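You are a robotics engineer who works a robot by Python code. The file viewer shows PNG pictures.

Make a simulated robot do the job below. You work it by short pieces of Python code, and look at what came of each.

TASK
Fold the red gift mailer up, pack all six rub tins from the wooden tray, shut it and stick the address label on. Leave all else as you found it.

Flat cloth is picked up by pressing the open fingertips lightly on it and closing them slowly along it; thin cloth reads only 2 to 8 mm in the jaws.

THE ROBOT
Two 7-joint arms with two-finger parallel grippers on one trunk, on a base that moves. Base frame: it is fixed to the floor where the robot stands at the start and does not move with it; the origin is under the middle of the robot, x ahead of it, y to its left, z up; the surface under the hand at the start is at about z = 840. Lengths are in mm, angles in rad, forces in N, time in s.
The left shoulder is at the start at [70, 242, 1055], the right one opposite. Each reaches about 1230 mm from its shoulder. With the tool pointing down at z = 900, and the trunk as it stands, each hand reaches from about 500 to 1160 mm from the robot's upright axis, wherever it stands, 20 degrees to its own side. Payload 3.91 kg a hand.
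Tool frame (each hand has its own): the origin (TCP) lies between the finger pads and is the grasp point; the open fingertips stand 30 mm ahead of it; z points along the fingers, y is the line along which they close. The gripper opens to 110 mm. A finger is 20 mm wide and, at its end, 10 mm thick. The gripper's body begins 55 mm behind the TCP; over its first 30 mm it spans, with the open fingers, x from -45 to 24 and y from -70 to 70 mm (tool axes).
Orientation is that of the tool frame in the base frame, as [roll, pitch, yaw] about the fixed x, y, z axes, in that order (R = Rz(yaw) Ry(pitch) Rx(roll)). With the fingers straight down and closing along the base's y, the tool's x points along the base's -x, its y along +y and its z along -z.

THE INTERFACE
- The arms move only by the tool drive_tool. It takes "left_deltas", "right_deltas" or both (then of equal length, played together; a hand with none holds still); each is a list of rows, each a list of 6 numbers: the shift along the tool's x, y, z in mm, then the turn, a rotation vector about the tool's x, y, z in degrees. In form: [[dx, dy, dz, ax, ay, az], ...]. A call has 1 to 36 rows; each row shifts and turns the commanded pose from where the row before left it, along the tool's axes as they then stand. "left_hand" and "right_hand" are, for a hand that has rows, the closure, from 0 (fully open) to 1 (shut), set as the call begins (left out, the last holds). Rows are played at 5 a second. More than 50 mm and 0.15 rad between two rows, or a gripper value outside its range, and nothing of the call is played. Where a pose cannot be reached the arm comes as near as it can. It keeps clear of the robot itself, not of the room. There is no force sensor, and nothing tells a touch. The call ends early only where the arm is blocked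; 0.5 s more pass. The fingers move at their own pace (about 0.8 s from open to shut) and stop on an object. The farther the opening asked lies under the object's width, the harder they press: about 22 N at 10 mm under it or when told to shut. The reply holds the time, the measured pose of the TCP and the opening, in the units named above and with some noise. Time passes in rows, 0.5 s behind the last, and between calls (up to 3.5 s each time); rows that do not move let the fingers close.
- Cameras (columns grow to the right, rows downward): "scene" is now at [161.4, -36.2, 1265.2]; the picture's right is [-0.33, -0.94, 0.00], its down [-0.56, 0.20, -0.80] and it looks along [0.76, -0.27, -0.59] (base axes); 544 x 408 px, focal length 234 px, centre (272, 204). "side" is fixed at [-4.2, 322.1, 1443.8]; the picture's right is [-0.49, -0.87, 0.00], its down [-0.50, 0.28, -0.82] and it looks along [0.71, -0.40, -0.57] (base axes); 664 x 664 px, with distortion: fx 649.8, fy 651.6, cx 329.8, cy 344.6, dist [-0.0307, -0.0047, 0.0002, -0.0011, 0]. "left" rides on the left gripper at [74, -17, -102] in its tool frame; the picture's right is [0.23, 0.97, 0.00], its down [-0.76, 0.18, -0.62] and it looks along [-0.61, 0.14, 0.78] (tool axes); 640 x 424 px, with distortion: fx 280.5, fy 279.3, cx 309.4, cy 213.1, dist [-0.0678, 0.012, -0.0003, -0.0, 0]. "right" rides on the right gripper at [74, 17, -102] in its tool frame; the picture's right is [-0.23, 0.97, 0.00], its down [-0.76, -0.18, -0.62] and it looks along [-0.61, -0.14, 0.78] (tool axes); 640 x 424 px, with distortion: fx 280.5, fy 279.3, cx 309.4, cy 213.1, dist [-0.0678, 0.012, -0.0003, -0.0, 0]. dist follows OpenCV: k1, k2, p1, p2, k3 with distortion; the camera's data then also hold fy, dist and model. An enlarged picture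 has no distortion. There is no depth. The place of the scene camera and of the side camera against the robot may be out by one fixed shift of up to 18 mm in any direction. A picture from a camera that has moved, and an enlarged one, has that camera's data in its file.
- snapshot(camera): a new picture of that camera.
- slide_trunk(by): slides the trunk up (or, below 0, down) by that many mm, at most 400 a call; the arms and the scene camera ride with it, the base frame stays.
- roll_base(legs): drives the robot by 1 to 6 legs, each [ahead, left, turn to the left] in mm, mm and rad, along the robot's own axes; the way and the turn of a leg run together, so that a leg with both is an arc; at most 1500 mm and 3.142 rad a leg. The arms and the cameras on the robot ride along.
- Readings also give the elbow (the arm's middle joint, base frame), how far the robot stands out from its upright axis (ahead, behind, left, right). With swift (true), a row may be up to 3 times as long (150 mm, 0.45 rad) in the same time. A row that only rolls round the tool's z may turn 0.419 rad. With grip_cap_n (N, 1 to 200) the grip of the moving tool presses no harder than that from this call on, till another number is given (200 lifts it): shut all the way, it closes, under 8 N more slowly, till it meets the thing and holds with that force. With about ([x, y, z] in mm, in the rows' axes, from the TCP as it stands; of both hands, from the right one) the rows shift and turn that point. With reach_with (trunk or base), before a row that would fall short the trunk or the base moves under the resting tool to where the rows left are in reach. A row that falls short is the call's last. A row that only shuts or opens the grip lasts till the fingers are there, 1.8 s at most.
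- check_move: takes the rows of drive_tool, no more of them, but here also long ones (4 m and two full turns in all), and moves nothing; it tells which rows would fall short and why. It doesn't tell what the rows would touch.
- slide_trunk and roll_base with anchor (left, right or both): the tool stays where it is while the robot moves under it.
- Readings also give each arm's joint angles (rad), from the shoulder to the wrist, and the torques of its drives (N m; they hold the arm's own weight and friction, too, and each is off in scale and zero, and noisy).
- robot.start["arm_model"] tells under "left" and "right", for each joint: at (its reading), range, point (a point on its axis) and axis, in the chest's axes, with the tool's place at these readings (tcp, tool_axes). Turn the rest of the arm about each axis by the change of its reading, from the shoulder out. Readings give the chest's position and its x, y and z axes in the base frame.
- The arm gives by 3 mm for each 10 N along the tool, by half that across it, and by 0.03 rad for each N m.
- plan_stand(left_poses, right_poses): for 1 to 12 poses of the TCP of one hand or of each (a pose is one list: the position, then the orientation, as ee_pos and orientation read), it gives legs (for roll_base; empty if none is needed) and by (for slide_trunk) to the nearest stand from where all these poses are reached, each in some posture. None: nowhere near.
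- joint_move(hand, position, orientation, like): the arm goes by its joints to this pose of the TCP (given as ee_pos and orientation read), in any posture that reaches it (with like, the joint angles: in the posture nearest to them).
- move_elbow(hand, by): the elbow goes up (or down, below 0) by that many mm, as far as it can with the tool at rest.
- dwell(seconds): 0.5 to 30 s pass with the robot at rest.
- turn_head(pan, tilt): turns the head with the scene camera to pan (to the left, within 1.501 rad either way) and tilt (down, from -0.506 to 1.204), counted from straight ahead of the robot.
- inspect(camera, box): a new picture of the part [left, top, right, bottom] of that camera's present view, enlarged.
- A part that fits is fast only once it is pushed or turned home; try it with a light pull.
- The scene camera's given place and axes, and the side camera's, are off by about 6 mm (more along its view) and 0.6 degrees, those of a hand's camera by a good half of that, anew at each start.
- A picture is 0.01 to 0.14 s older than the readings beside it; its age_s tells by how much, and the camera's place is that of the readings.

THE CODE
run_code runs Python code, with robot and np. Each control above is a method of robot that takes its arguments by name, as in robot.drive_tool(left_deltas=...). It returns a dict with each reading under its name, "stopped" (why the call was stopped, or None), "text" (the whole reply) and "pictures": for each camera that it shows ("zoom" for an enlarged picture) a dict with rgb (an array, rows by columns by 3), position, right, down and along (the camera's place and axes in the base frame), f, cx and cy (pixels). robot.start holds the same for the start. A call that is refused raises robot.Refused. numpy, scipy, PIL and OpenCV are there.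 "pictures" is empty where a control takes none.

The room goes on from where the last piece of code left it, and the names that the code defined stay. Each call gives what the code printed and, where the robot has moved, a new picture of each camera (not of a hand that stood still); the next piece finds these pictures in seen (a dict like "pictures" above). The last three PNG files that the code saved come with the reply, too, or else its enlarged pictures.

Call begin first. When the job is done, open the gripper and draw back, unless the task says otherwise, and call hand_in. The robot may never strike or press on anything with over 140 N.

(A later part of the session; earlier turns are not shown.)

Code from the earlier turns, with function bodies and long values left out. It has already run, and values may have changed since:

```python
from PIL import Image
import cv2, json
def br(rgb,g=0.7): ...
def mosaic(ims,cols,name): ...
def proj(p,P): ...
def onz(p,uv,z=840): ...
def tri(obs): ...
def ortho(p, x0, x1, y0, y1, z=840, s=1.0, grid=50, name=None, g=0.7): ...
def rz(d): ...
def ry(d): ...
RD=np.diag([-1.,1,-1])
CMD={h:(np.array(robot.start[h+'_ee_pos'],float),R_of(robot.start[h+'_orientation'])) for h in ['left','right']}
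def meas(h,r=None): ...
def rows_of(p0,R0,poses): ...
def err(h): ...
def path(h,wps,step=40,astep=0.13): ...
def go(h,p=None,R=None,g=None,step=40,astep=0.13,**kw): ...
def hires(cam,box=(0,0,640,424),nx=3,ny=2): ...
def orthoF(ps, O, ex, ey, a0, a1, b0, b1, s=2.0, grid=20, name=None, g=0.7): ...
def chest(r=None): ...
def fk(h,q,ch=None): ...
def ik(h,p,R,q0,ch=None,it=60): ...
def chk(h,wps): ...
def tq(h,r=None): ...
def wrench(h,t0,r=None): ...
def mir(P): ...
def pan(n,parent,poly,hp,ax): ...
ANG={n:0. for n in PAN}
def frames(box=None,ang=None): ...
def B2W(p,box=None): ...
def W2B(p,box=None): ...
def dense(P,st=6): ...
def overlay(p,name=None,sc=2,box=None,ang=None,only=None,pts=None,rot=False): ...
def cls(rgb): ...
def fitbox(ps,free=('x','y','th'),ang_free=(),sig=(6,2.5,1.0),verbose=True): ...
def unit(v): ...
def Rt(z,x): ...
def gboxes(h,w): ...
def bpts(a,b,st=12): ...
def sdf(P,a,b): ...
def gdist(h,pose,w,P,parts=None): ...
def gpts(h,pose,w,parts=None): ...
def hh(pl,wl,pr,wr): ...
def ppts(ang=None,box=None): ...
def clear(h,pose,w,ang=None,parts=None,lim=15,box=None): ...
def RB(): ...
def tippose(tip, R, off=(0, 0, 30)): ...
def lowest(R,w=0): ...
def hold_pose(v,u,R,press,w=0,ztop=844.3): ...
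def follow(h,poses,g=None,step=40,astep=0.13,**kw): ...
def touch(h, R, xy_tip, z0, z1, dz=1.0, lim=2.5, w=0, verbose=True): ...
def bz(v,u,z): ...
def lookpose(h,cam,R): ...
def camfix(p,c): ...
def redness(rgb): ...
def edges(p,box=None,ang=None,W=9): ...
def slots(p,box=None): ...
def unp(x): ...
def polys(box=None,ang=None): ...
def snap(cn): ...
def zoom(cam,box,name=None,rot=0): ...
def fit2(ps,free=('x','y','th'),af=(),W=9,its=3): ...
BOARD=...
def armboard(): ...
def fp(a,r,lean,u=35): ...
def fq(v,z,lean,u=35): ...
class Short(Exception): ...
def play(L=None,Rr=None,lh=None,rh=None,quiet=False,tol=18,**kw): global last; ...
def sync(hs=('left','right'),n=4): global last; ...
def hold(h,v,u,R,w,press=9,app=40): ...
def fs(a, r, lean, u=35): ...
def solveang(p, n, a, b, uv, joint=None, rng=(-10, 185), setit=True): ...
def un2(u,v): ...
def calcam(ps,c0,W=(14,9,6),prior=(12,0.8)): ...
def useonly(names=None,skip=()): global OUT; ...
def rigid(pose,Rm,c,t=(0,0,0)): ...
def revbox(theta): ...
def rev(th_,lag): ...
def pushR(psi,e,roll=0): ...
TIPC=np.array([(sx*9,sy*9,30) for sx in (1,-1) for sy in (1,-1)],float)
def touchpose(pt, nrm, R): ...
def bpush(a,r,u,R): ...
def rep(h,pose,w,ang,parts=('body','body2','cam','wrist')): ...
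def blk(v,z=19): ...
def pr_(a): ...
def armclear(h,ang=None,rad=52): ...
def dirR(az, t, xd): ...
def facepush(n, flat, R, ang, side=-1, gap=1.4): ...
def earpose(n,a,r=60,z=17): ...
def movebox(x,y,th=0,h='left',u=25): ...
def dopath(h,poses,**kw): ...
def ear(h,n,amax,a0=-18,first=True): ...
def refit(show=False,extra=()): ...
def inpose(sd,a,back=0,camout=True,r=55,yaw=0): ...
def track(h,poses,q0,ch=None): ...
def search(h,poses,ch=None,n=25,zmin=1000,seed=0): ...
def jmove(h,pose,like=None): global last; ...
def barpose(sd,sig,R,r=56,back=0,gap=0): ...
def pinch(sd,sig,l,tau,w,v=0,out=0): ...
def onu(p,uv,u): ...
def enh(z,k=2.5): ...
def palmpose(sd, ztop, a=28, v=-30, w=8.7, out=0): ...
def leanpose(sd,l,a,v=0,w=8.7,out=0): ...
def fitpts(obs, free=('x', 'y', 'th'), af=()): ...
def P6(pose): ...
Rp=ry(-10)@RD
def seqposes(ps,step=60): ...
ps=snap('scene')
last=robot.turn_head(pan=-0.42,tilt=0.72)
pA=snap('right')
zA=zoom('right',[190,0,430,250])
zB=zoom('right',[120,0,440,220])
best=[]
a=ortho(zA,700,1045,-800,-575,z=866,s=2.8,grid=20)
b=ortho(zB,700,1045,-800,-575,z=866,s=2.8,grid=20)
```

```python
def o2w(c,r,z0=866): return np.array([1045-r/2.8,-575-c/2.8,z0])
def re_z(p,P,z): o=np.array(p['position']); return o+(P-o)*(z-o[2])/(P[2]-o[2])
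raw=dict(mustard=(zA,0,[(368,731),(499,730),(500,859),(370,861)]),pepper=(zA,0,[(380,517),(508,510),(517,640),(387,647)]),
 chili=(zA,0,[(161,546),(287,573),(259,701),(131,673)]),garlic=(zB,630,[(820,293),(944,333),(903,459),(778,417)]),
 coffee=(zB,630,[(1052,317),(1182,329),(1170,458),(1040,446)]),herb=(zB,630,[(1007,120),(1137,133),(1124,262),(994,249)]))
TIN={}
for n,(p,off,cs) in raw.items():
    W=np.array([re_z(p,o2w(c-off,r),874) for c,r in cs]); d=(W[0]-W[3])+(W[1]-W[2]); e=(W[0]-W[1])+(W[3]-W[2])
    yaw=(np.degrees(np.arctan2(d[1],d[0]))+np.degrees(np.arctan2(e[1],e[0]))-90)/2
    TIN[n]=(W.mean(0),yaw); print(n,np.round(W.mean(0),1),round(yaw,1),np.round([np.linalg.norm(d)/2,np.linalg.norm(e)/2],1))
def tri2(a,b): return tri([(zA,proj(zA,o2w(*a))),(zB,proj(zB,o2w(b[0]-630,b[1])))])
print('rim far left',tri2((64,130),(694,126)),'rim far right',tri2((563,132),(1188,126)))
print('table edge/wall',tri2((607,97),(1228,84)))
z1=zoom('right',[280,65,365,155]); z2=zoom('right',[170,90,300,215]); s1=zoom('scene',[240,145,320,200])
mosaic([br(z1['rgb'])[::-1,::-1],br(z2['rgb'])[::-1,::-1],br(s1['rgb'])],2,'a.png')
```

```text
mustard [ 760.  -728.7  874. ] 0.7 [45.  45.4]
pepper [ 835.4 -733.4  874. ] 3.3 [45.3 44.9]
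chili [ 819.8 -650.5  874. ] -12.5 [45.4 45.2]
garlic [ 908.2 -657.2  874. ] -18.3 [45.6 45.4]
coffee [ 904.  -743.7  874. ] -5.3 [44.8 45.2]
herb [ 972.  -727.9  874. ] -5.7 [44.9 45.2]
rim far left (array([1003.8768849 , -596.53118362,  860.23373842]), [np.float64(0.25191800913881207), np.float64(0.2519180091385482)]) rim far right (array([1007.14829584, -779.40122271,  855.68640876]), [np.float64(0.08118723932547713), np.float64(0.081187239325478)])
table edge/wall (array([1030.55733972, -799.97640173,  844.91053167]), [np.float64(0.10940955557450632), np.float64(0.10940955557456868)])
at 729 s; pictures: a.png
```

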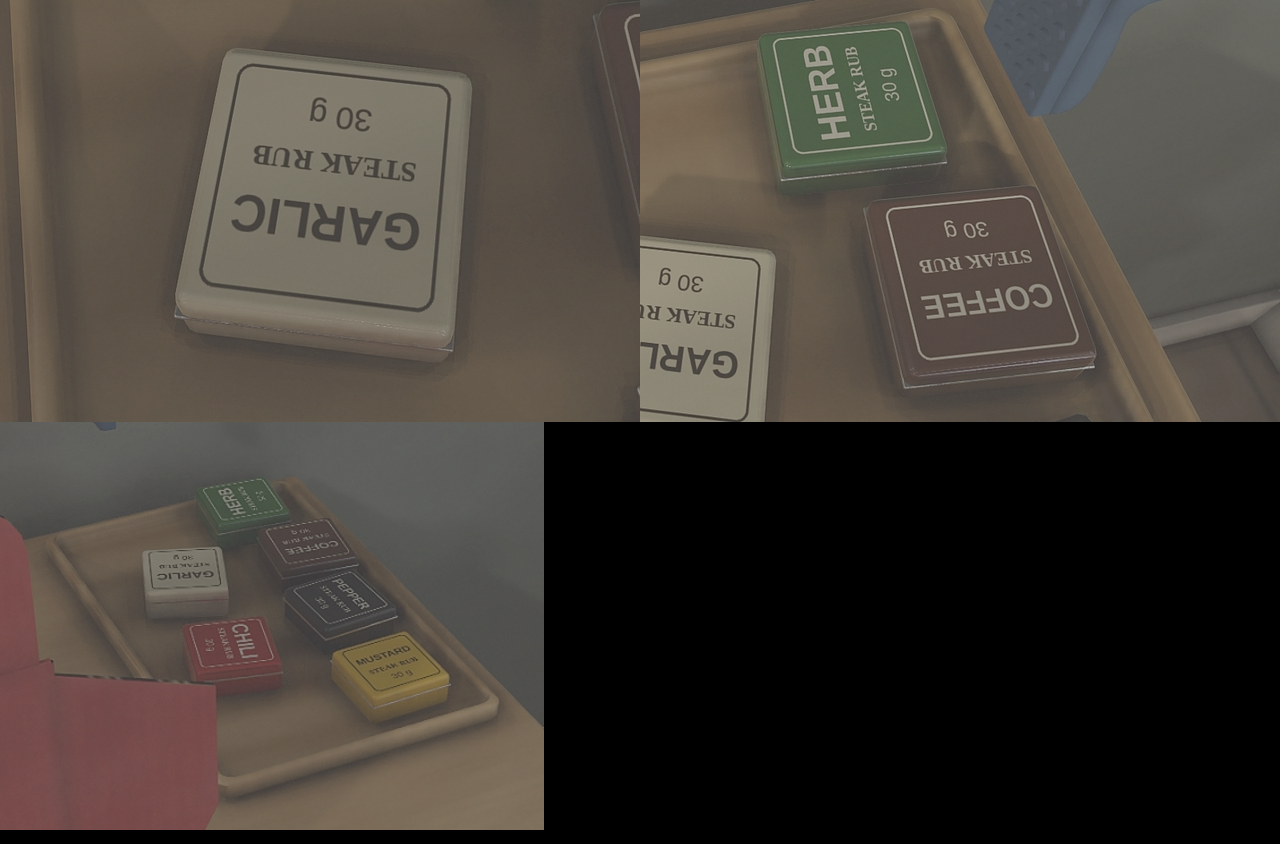

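```python
print(gboxes('right',54))
def tinpose(n,z): 
    c,yaw=TIN[n]; return tippose(np.array([c[0]+2.0+(858-z)*0,c[1],z]),rz(yaw)@Rp)
def boxpose(v,u,z): return tippose(bz(v+2,u,z),RB()@Rp)
for v,u in [(28,70),(28,-70),(-34,70),(-34,-70)]: print(v,u,clear('right',boxpose(v,u,853),62,lim=14),clear('right',boxpose(v,u,975),62,lim=14))
def pick(n,zg=858):
    follow('right',[tinpose(n,925)],g=1-70/110,quiet=True)
    follow('right',[tinpose(n,885)],step=20,quiet=True)
    e=meas('right')[0]-CMD['right'][0]
    z=zoom('right',[200,60,440,220]); t0=tq('right')
    P=tinpose(n,zg); follow('right',[P],step=7,quiet=True); F=wrench('right',t0); print(n,'err',np.round(e,1),'F',F,err('right')[0])
    if F[2]>6 or err('right')[0][2]>3: raise Exception('touch')
    play(Rr=[P]*4,rh=1-40/110,quiet=True); print('w',last['right_width'])
    follow('right',[(P[0]+[0,0,15],P[1]),(P[0]+[0,0,60],P[1])],step=15,quiet=True); print('w',last['right_width'])
    return z
follow('right',[tippose(np.array([762.,-728,985]),Rp)])
z=pick('mustard')
mosaic([br(z['rgb']),br(snap('right')['rgb'])],2,'a.png')
```

```text
{'f+': (array([-10.,  27.,   5.]), array([10., 37., 30.])), 'f-': (array([-10., -37.,   5.]), array([ 10., -27.,  30.])), 'g+': (array([-10.,  27., -55.]), array([10., 42.,  5.])), 'g-': (array([-10., -42., -55.]), array([ 10., -27.,   5.])), 'body': (array([-45., -72., -85.]), array([ 24.,  72., -55.])), 'body2': (array([ -48.,  -72., -138.]), array([ 32.,  72., -85.])), 'cam': (array([  45.,  -13., -150.]), array([108.,  47., -85.])), 'wrist': (array([ -48.,  -48., -245.]), array([  48.,   48., -138.]))}
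28 70 {'base': (9.5, 'f+'), 'eBL': (12.4, 'g+'), 'SL': (13.0, 'body'), 'TL': (8.9, 'g+'), 'IL': (8.9, 'g+')} {}
28 -70 {'base': (9.5, 'f+'), 'eBR': (12.4, 'g-'), 'SR': (13.0, 'body'), 'TR': (8.9, 'g-'), 'IR': (8.9, 'g-')} {}
-34 70 {'base': (9.9, 'f+'), 'eFL': (12.4, 'g+'), 'SL': (13.0, 'body'), 'TL': (8.9, 'g+'), 'IL': (8.9, 'g+')} {}
-34 -70 {'base': (9.9, 'f+'), 'eFR': (12.4, 'g-'), 'SR': (13.0, 'body'), 'TR': (8.9, 'g-'), 'IR': (8.9, 'g-')} {}
right [ 755.6 -729.8 1015. ] err [-1.2 -1.8  0.5] [ 0.1 -0.3 -0.1] w 110.1
mustard err [ 0.7 -1.8 -0.3] F [-0.6 -0.4  0.9] [1.  0.4 0.7]
w 53.1
w 53.1
at 736 s; pictures: scene, right, side, a.png
```

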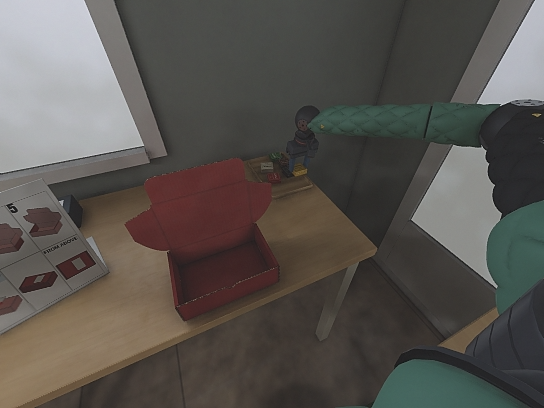

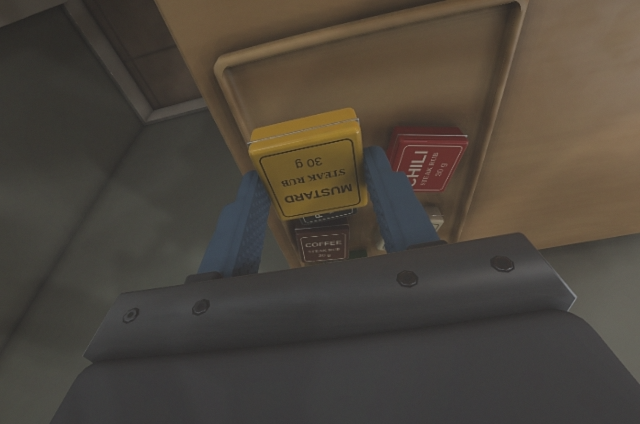

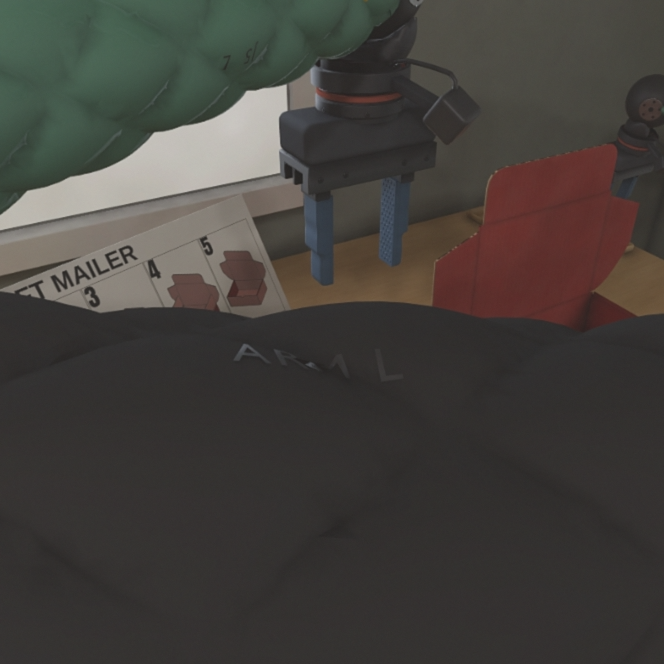

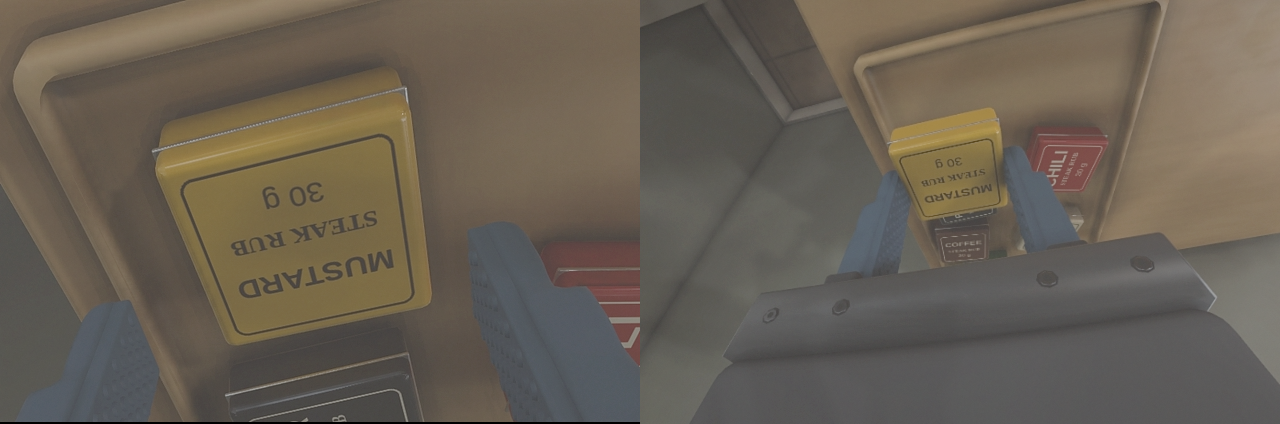

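```python
def carry(v,u):
    c=CMD['right']
    follow('right',[(np.array([c[0][0]-30,c[0][1],1005]),c[1]),tippose(np.array([560.,-680,975]),Rp),tippose(np.array([470.,-570,975]),Rp),boxpose(-10,min(u,0)-20,975),boxpose(v,u,960)],step=35,quiet=True)
def place(v,u,z0=864,zmin=848):
    follow('right',[boxpose(v,u,z0+6)],step=15,quiet=True)
    follow('right',[boxpose(v,u,z0)],step=3,quiet=True); t0=tq('right'); z=z0
    while z>zmin:
        z-=2; play(Rr=[boxpose(v,u,z)],quiet=True); F=wrench('right',t0); e=err('right')[0]
        print(z,F,e)
        if F[2]>4.5 and e[2]>1.2: break
    return z
def release(v,u,z):
    play(Rr=[boxpose(v,u,z+1.5)]*3,rh=1-63/110,quiet=True)
    follow('right',[boxpose(v,u,z+25)],step=8,quiet=True)
    follow('right',[boxpose(min(v,10),u,960)],step=30,quiet=True)
carry(28,70)
p=snap('right'); overlay(p,'a.png',sc=1.5,rot=True)
```

```text
at 742 s; pictures: scene, right, side, a.png
```

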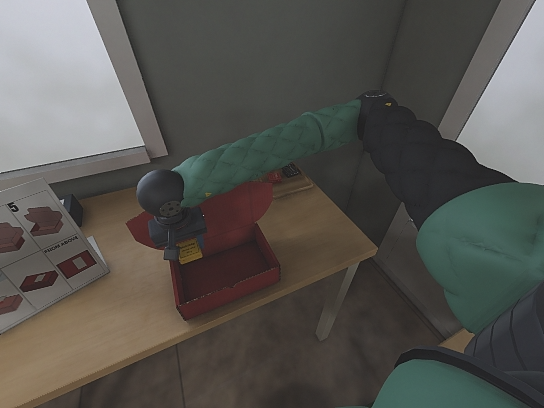

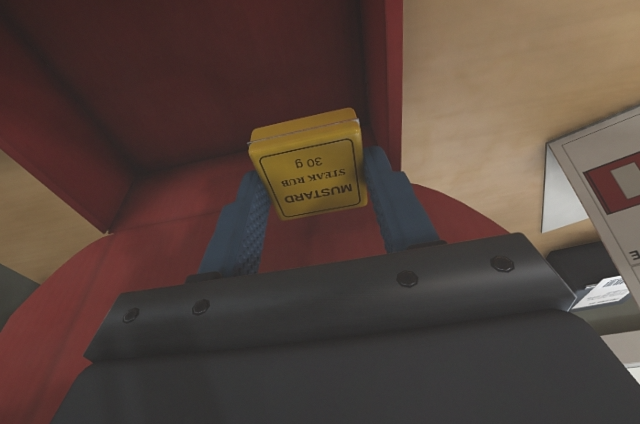

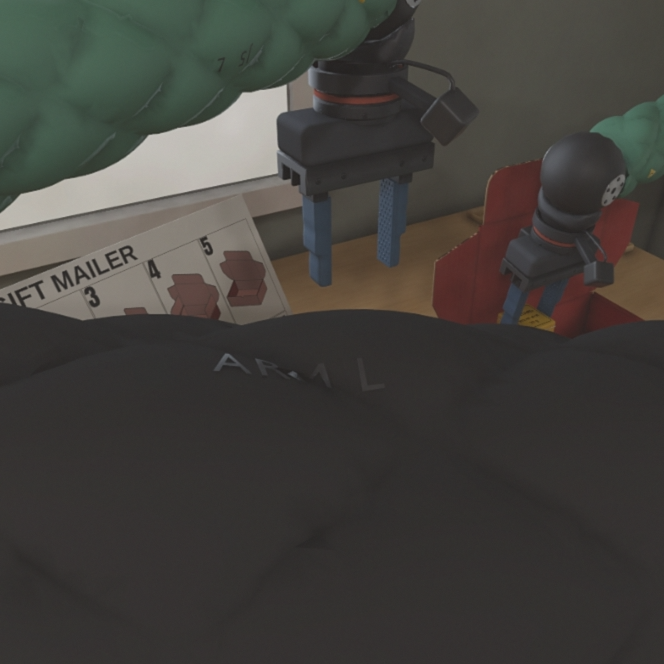

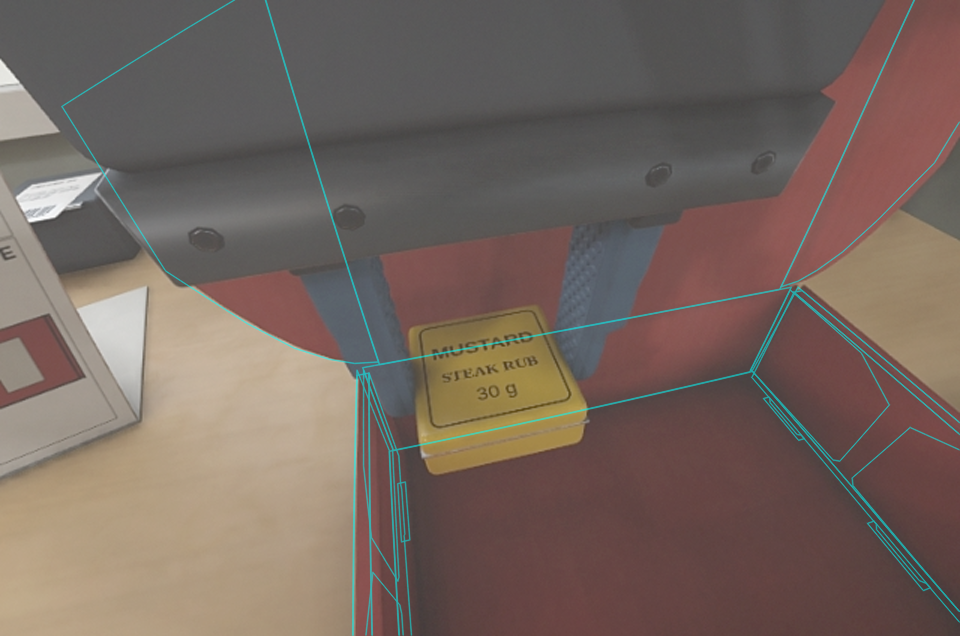

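```python
print(last['right_elbow'],np.round(fk('right',last['right_joint angles'],chest(last))[3]))
w_,m,E,qs=track('right',[boxpose(28,70,z) for z in (930,900,870,853)],last['right_joint angles'],chest(last)); print(w_,m,np.round(fk('right',qs[-1],chest(last))[3]))
print(armclear('right',None))
```

```text
[482.9, -759.6, 1224.7] [[   0. -423. 1257.]
 [  -0. -510. 1258.]
 [ 139. -593. 1251.]
 [ 482. -756. 1229.]
 [ 498. -594. 1210.]
 [ 455. -258. 1181.]
 [ 465. -258. 1127.]]
7.096440816816551e-06 0.30767065382306447 [[   0. -423. 1257.]
 [  -0. -510. 1258.]
 [ 138. -592. 1233.]
 [ 477. -751. 1165.]
 [ 496. -593. 1127.]
 [ 462. -260. 1070.]
 [ 471. -260. 1016.]]
46
at 742 s; pictures: none, as the robot has not moved
```

```python
z=place(28,70)
print(last['right_elbow'])
```

```text
862 [-0.8 -0.9  2. ] [ 1.8 -0.5 -0.7]
860 [-0.2 -0.4  1.2] [ 1.1 -0.9 -0.8]
858 [-1.3 -1.1  3.2] [ 1.6 -0.8 -0.2]
856 [-0.  -1.9  3. ] [1.5 0.1 0.5]
854 [-2.4 -1.8  8. ] [1.5 0.1 2.4]
[475.0, -755.6, 1165.3]
at 747 s; pictures: scene, right, side
```

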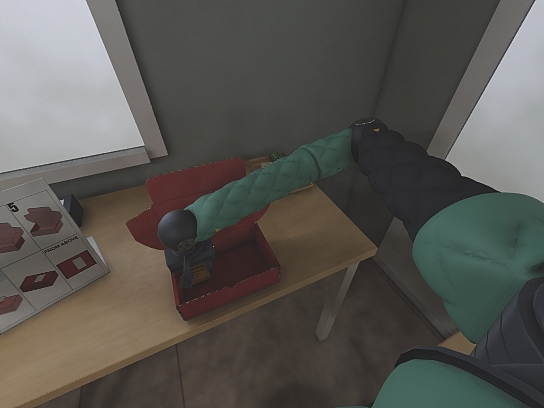

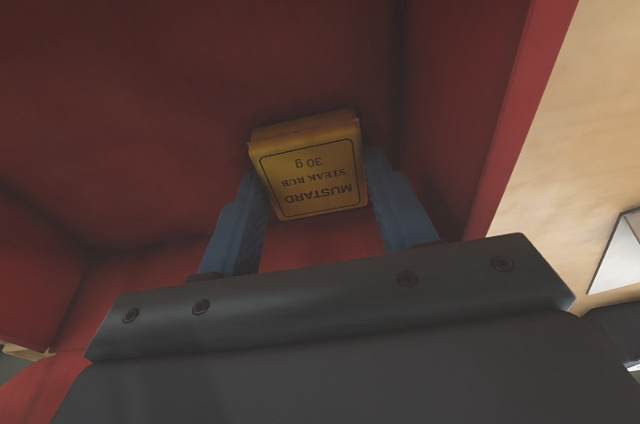

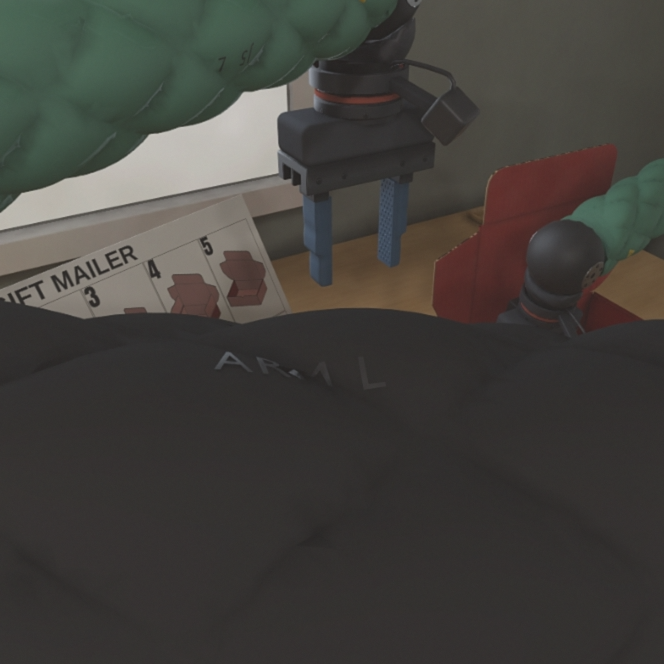

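```python
release(28,70,854)
def back():
    follow('right',[boxpose(-10,-40,975),tippose(np.array([470.,-570,975]),Rp),tippose(np.array([560.,-680,975]),Rp),tippose(np.array([720.,-690,960]),Rp)],step=45,quiet=True)
p0=snap('right')
back()
z=pick('chili')
p1=snap('right')
carry(28,0); zz=place(28,0,z0=860); release(28,0,zz)
mosaic([br(p0['rgb']),br(z['rgb']),br(p1['rgb']),overlay(snap('right'),sc=1)],2,'a.png')
```

```text
chili err [ 2.1 -1.9 -1.8] F [ 1.2 -1.  -3.3] [ 1.6 -1.8  1. ]
w 53.3
w 53.3
858 [ 0.5 -0.6 -0.8] [ 2.2 -1.1  1. ]
856 [ 0.7 -0.8  0.2] [ 3.3  0.2 -2.1]
854 [ 0.6 -0.3  3.1] [ 3.3 -0.6 -0.5]
852 [ 0.8 -2.4  8.3] [ 3.3 -0.6  1.4]
at 773 s; pictures: scene, right, side, a.png
```

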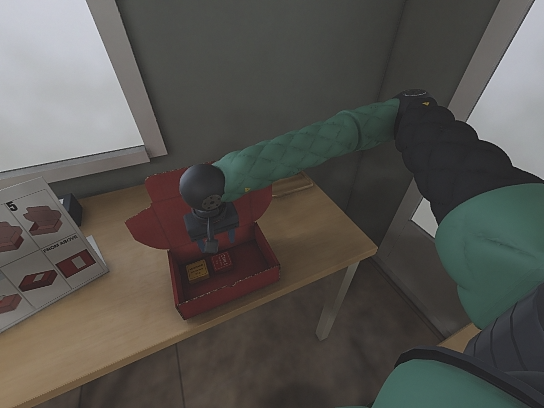

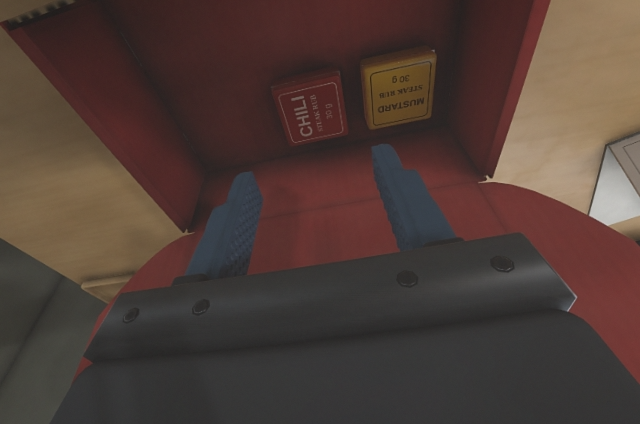

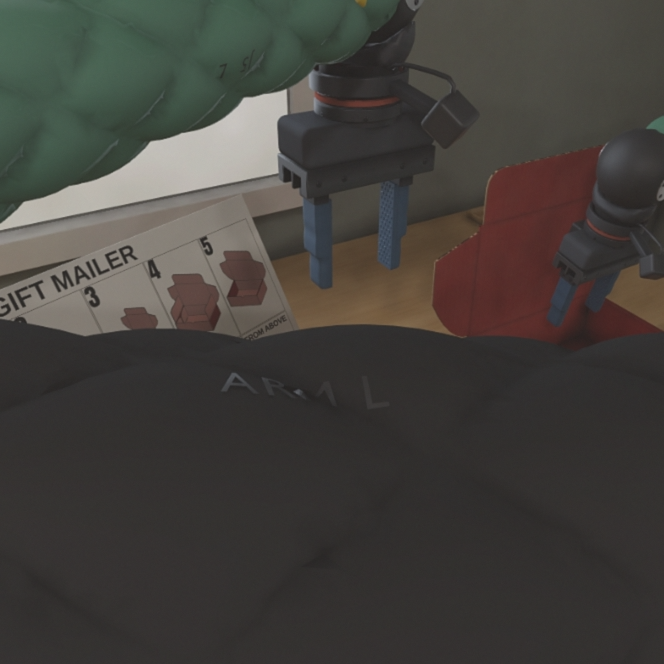

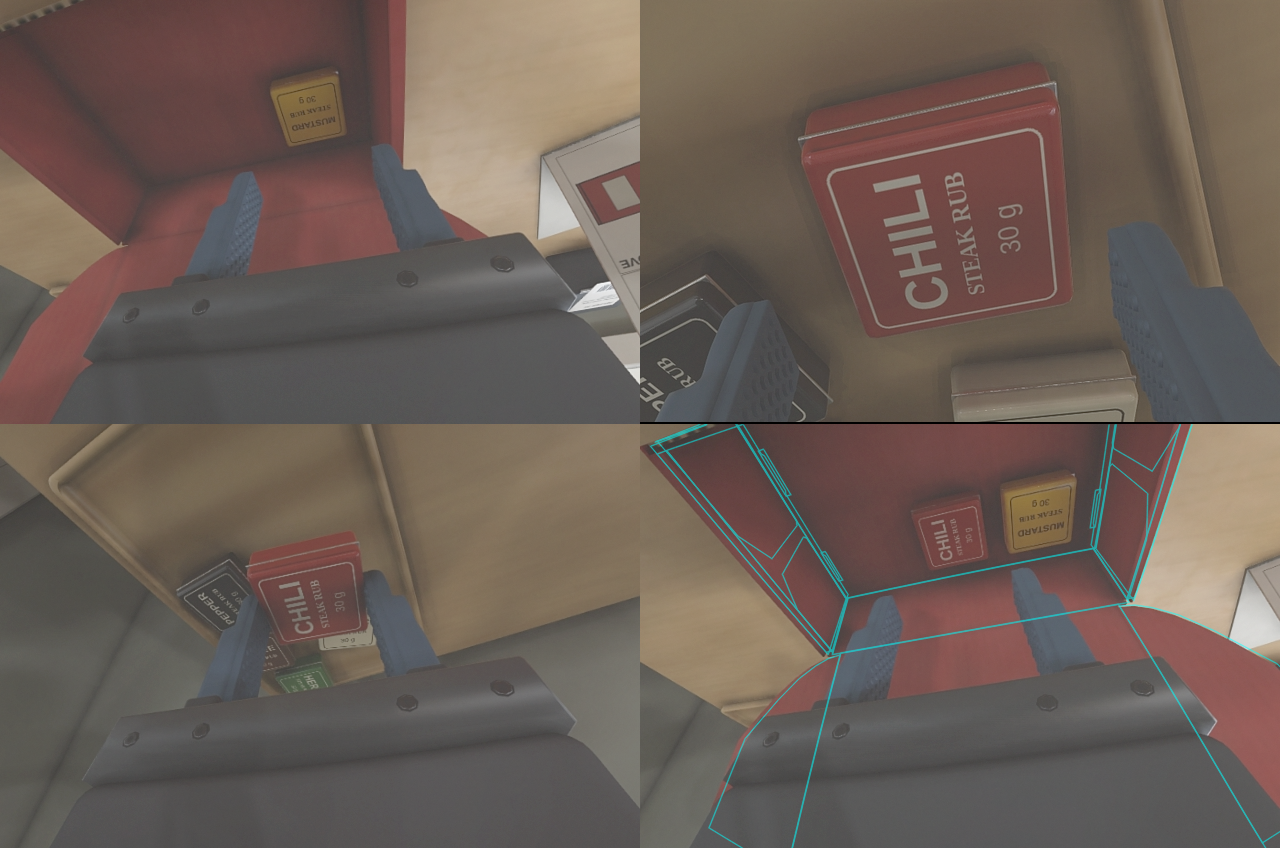

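```python
ims=[]
for n,(v,u),zg in [('pepper',(28,-70),859),('garlic',(-33,70),858)]:
    back(); z=pick(n,zg); ims.append(br(snap('right')['rgb']))
    assert 51<last['right_width']<55
    carry(v,u); zz=place(v,u,z0=861); release(v,u,zz); ims.append(br(snap('right')['rgb']))
mosaic(ims,2,'a.png')
```

```text
pepper err [ 3.4 -2.3  1.1] F [0.4 0.6 0.1] [ 1.5 -2.3  1.2]
w 53.1
w 53.1
859 [-0.8 -0.4 -0.6] [ 4.6 -0.9  0.1]
857 [-0.5 -0.3  1.5] [ 5.  -1.5 -0.6]
855 [-2.9 -2.1 12.3] [ 5.1 -1.5  1.3]
garlic err [ 1.5 -0.7  0.1] F [ 0.4 -0.2  0.9] [ 2.9 -0.9  0.3]
w 53.2
w 53.2
859 [-0.5 -1.6  3.3] [ 4.8 -0.8 -0. ]
857 [-0.3 -1.   3.4] [ 3.2 -2.8  0.8]
855 [ 1.1 -1.6  3.9] [ 4.9 -1.6  0.4]
853 [-1.  -1.5  9. ] [ 4.8 -1.4  2.3]
at 819 s; pictures: scene, right, side, a.png
```

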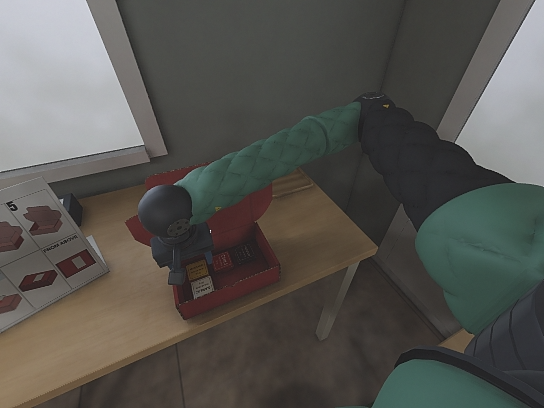

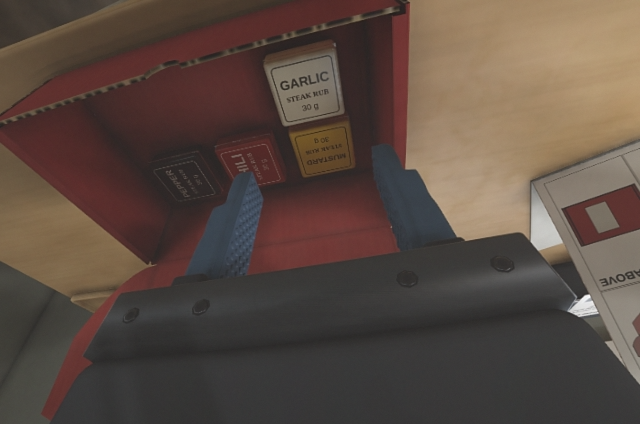

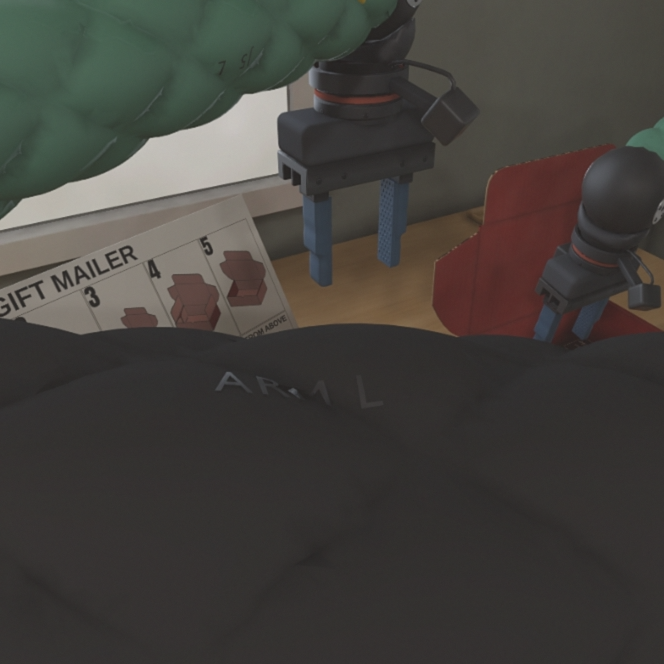

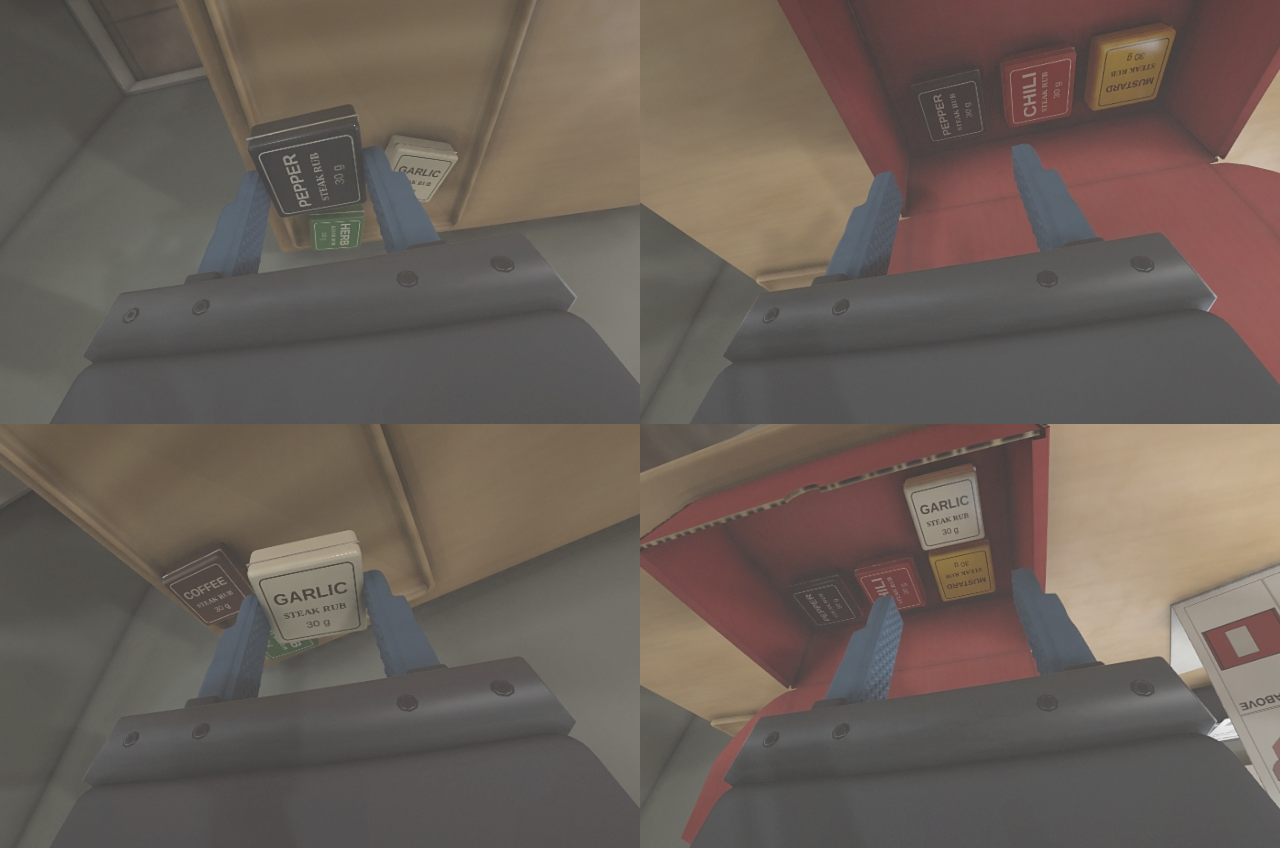

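```python
def realign(h,k=1.0):
    p,R=meas(h); print(h,'realign',*err(h)); CMD[h]=(CMD[h][0]+(p-CMD[h][0])*k,CMD[h][1])
print(err('right')); CMD['right']=(CMD['right'][0]+[3.5,-1.3,0],CMD['right'][1])
ims=[]
for n,(v,u),zg in [('coffee',(-32,0),859),('herb',(-32,-70),859)]:
    back(); z=pick(n,zg); ims.append(br(snap('right')['rgb']))
    assert 51<last['right_width']<55
    carry(v,u); zz=place(v,u,z0=861); release(v,u,zz); ims.append(br(snap('right')['rgb']))
mosaic(ims,2,'a.png')
```

```text
(array([ 5.2, -1.8, -0.4]), array([-0.3, -0.1, -0. ]))
coffee err [ 1.6 -0.4 -1.2] F [ 0.8 -0.4 -1. ] [-0.1 -1.   0.6]
w 53.2
w 53.5
859 [-1.3  0.   5. ] [ 1.8 -0.1  0.3]
857 [-1.   0.1  4.2] [2.1 0.3 0.4]
855 [-0.8 -1.   8.2] [ 2.5 -0.2  1.1]
853 [-2.9 -0.7 14.3] [ 2.5 -0.2  3.1]
herb err [ 1.5 -0.7  0.8] F [1.8 1.2 0.2] [2.3 0.2 2.3]
w 52.9
w 52.9
859 [ 0.6  0.  -2. ] [ 2.5 -1.1 -1.3]
857 [ 0.7  0.4 -1.1] [ 2.2 -0.1 -0. ]
855 [ 0.7 -1.6  6.7] [ 2.2 -0.1  2. ]
at 868 s; pictures: scene, right, side, a.png
```

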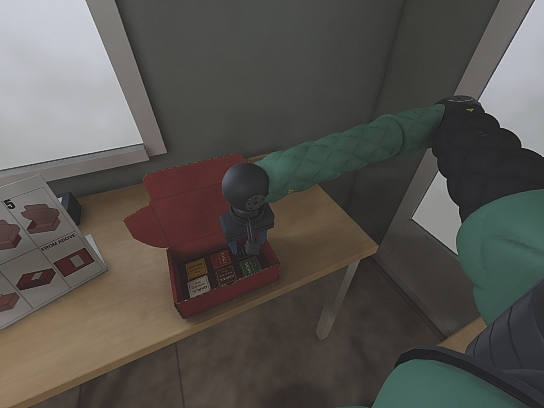

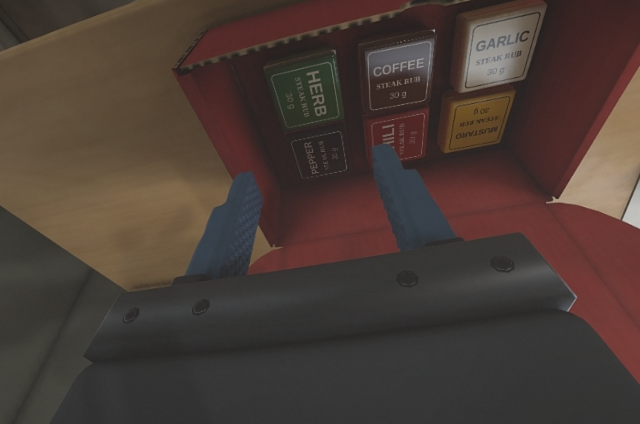

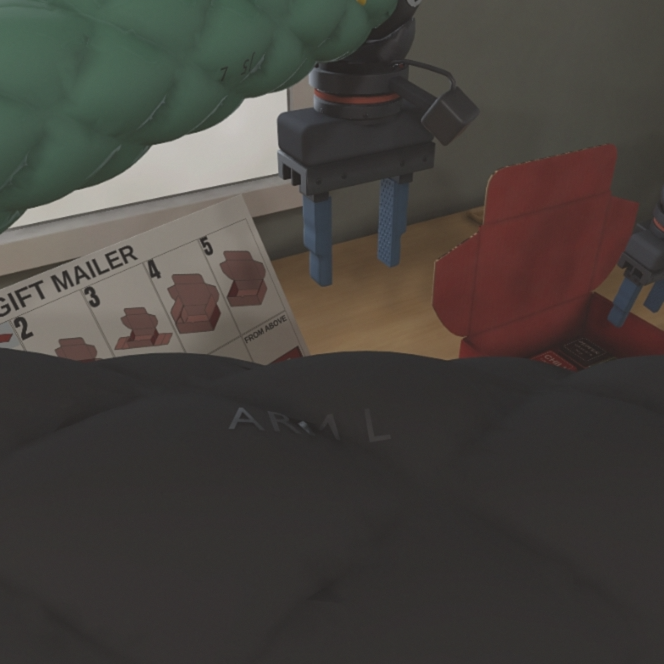

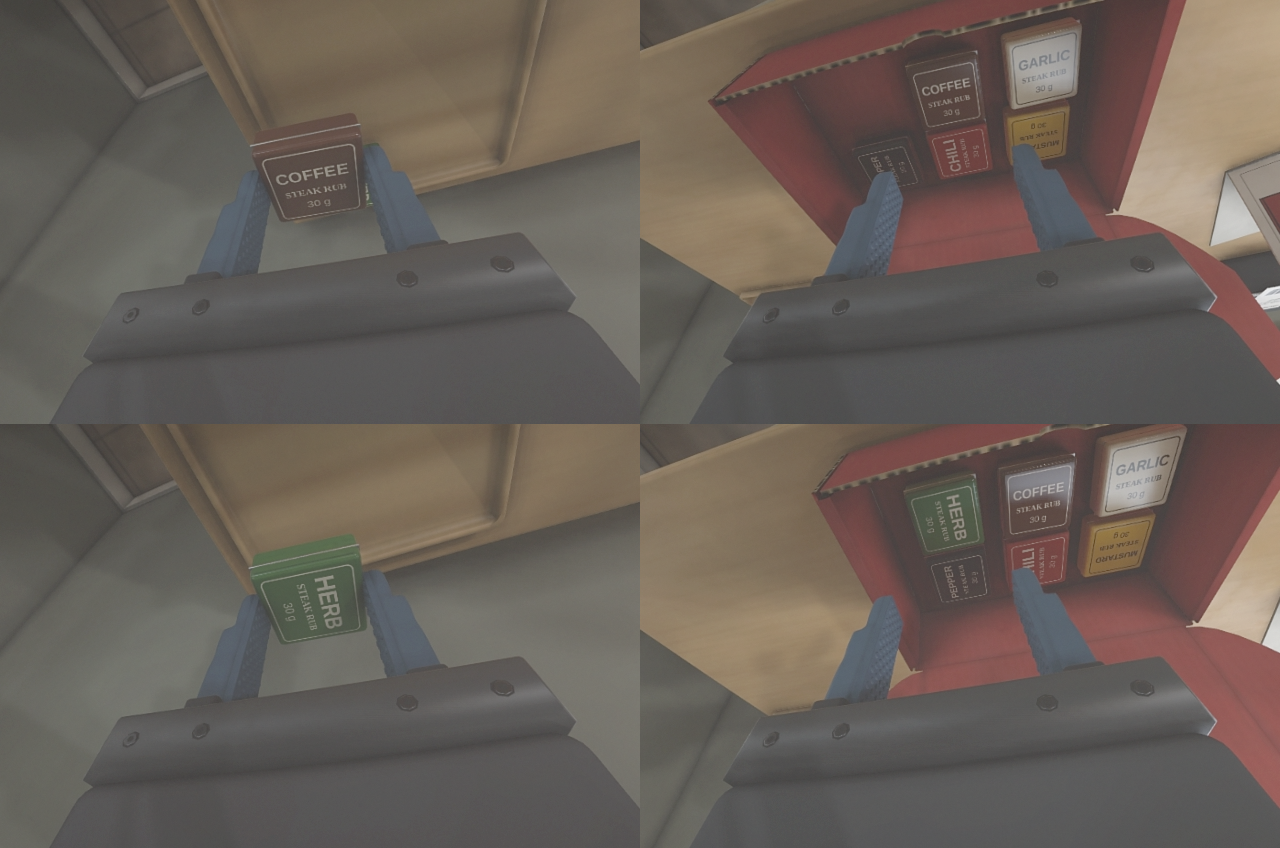

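```python
follow('right',[boxpose(0,0,1010)],g=0.0)
z=zoom('right',[100,0,540,240]); p=snap('right')
a=ortho(z,370,570,-470,-190,z=868.5,s=3,grid=20); Image.fromarray(a).save('a.png')
mosaic([overlay(p,sc=1,rot=True),br(zoom('scene',[240,145,320,205])['rgb'])],2,'b.png')
print(TIPC)
```

```text
right [ 470.9 -329.9 1038.4] err [ 4.1  0.1 -1.1] [-0.1  0.2  0.1] w 109.7
[[ 9.  9. 30.]
 [ 9. -9. 30.]
 [-9.  9. 30.]
 [-9. -9. 30.]]
at 869 s; pictures: scene, right, side, a.png, b.png
```

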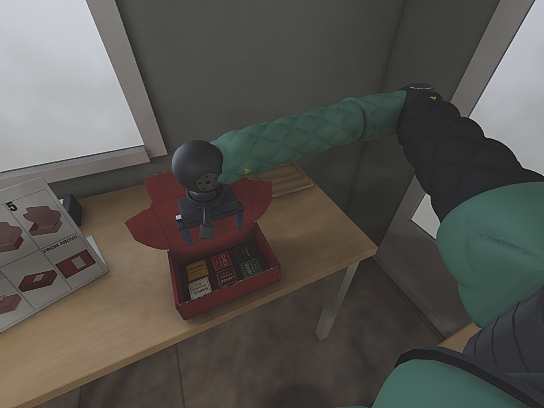

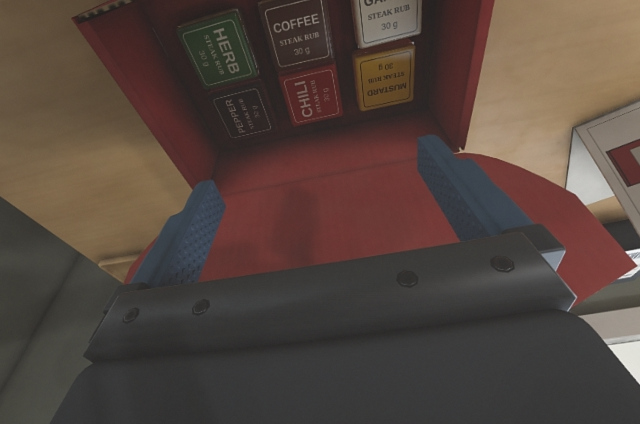

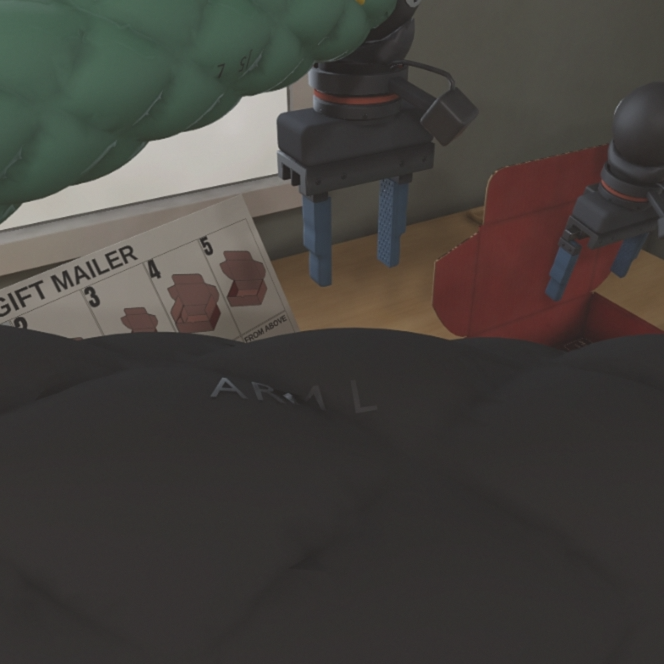

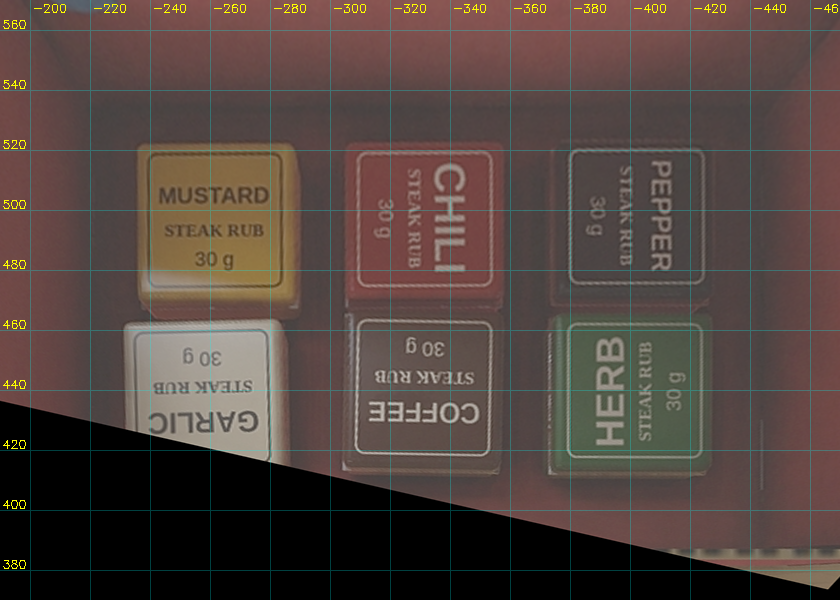

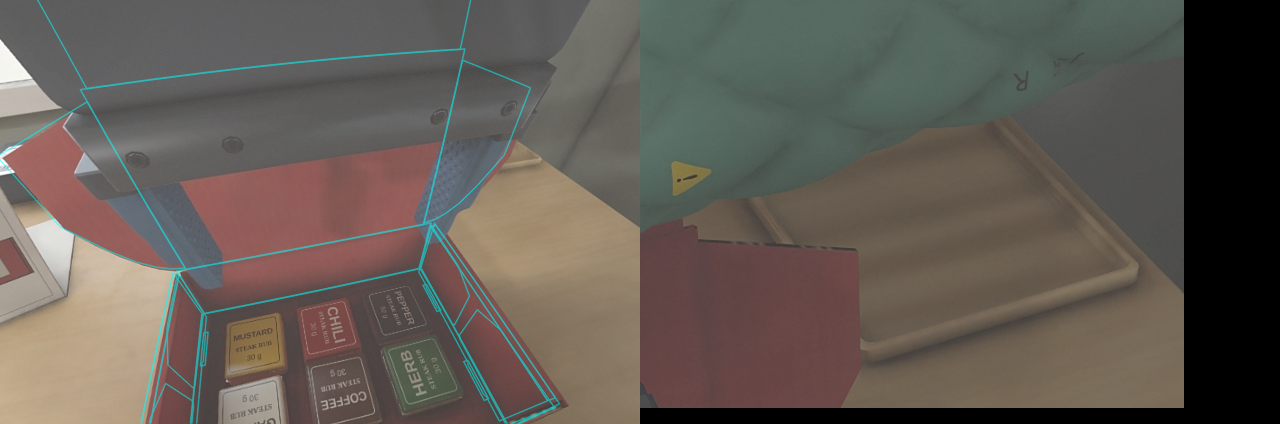

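```python
def dustpose(sd,th,al=32,d=54,s=98,gap=0):
    sg=1 if sd=='L' else -1; be=np.radians(20*max(th,0)/130); a=np.radians(al)
    z=np.array([np.sin(be)*np.cos(a),-sg*np.cos(be)*np.cos(a),-np.sin(a)])
    R=RB()@Rt(z,[-1,0,0])
    Rn,t=frames(None,{'D'+sd:th})['D'+sd]; nr=-Rn[:,2]
    return touchpose(Rn@np.array([161.6+s,sg*(119.8+d),0])+t+nr*(1.35+gap),nr,R)
def tuckpose(h,th,u=0,dep=-8,camsd=None):
    # fingers straddle the tuck from its free edge; tips dep mm from its crease
    Rn,t=frames(None,{'tuck':th})['tuck']; cs=camsd or (1 if h=='right' else -1)
    return tippose(Rn@np.array([327.2+dep,u,0])+t,Rn@Rt([-1,0,0],[0,cs,0]))
def strad(psi,th,a=45,u=0,w=None,tilt=None,camsd=1,gap=0):
    # back finger's tip edge on the lid, a mm from the tuck crease
    an={'lid':psi+90-ANG['B'],'tuck':th}; Rn,t=frames(None,an)['lid']
    P=Rn@np.array([327.2-a,u,-1.35-gap])+t
    if tilt is None: tilt=psi+th/2-90     # + : leans toward the front
    if w is None: w=2*(a*np.cos(np.radians(th/2))+1.35*np.sin(np.radians(th/2)))
    R=RB()@ry(-tilt)@rz(-90*camsd)@RD; c=RB()@ry(-tilt)@np.array([1.,0,0])
    return tippose(P-c*w/2,R),w,an
hR=tuckpose('right',0,u=-10); hL=tuckpose('left',0,u=10)
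print(np.round(hR[0]),np.round(hR[1],2))
for th in (0,30,60,90,110,130):
    ps=dustpose('L',th); print(th,np.round(ps[0]),{k:v for k,v in clear('left',ps,0,{'DL':th},lim=25).items()},hh(ps,0,hR,3),gdist('left',ps,0,BOARD))
for th in (0,50,90,106):
    ps=tuckpose('left',th,dep=15); print(th,np.round(ps[0]),clear('left',ps,3,{'tuck':th,'DL':84,'DR':84},lim=25))
```

```text
[ 561. -340. 1106.] [[ 0.    1.   -0.02]
 [ 1.    0.    0.  ]
 [ 0.   -0.02 -1.  ]]
0 [ 570. -131. 1032.] {'DL': (0.1, 'g-')} (129.0, 'body') (85.3, 'body2')
30 [ 540. -132. 1033.] {'DL': (1.3, 'f-')} (128.3, 'body') (115.6, 'body2')
60 [ 514. -149. 1033.] {'DL': (2.3, 'f-')} (115.7, 'body') (147.8, 'body')
90 [ 499. -178. 1033.] {'DL': (2.0, 'f-')} (94.7, 'body') (174.2, 'body')
110 [ 499. -198. 1033.] {'DL': (1.2, 'f-')} (82.0, 'body') (185.9, 'body2')
130 [ 503. -214. 1033.] {'DL': (0.9, 'f-')} (72.3, 'body') (192.8, 'body2')
0 [ 561. -330. 1129.] {'lid': (15.1, 'f+'), 'tuck': (1.5, 'g+')}
50 [ 526. -330. 1114.] {'lid': (15.1, 'f-'), 'tuck': (1.5, 'f+')}
90 [ 515. -330. 1085.] {'lid': (15.0, 'f+'), 'tuck': (1.5, 'g-')}
106 [ 517. -330. 1072.] {'lid': (11.7, 'f+'), 'tuck': (1.5, 'g+')}
at 869 s; pictures: none, as the robot has not moved
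```

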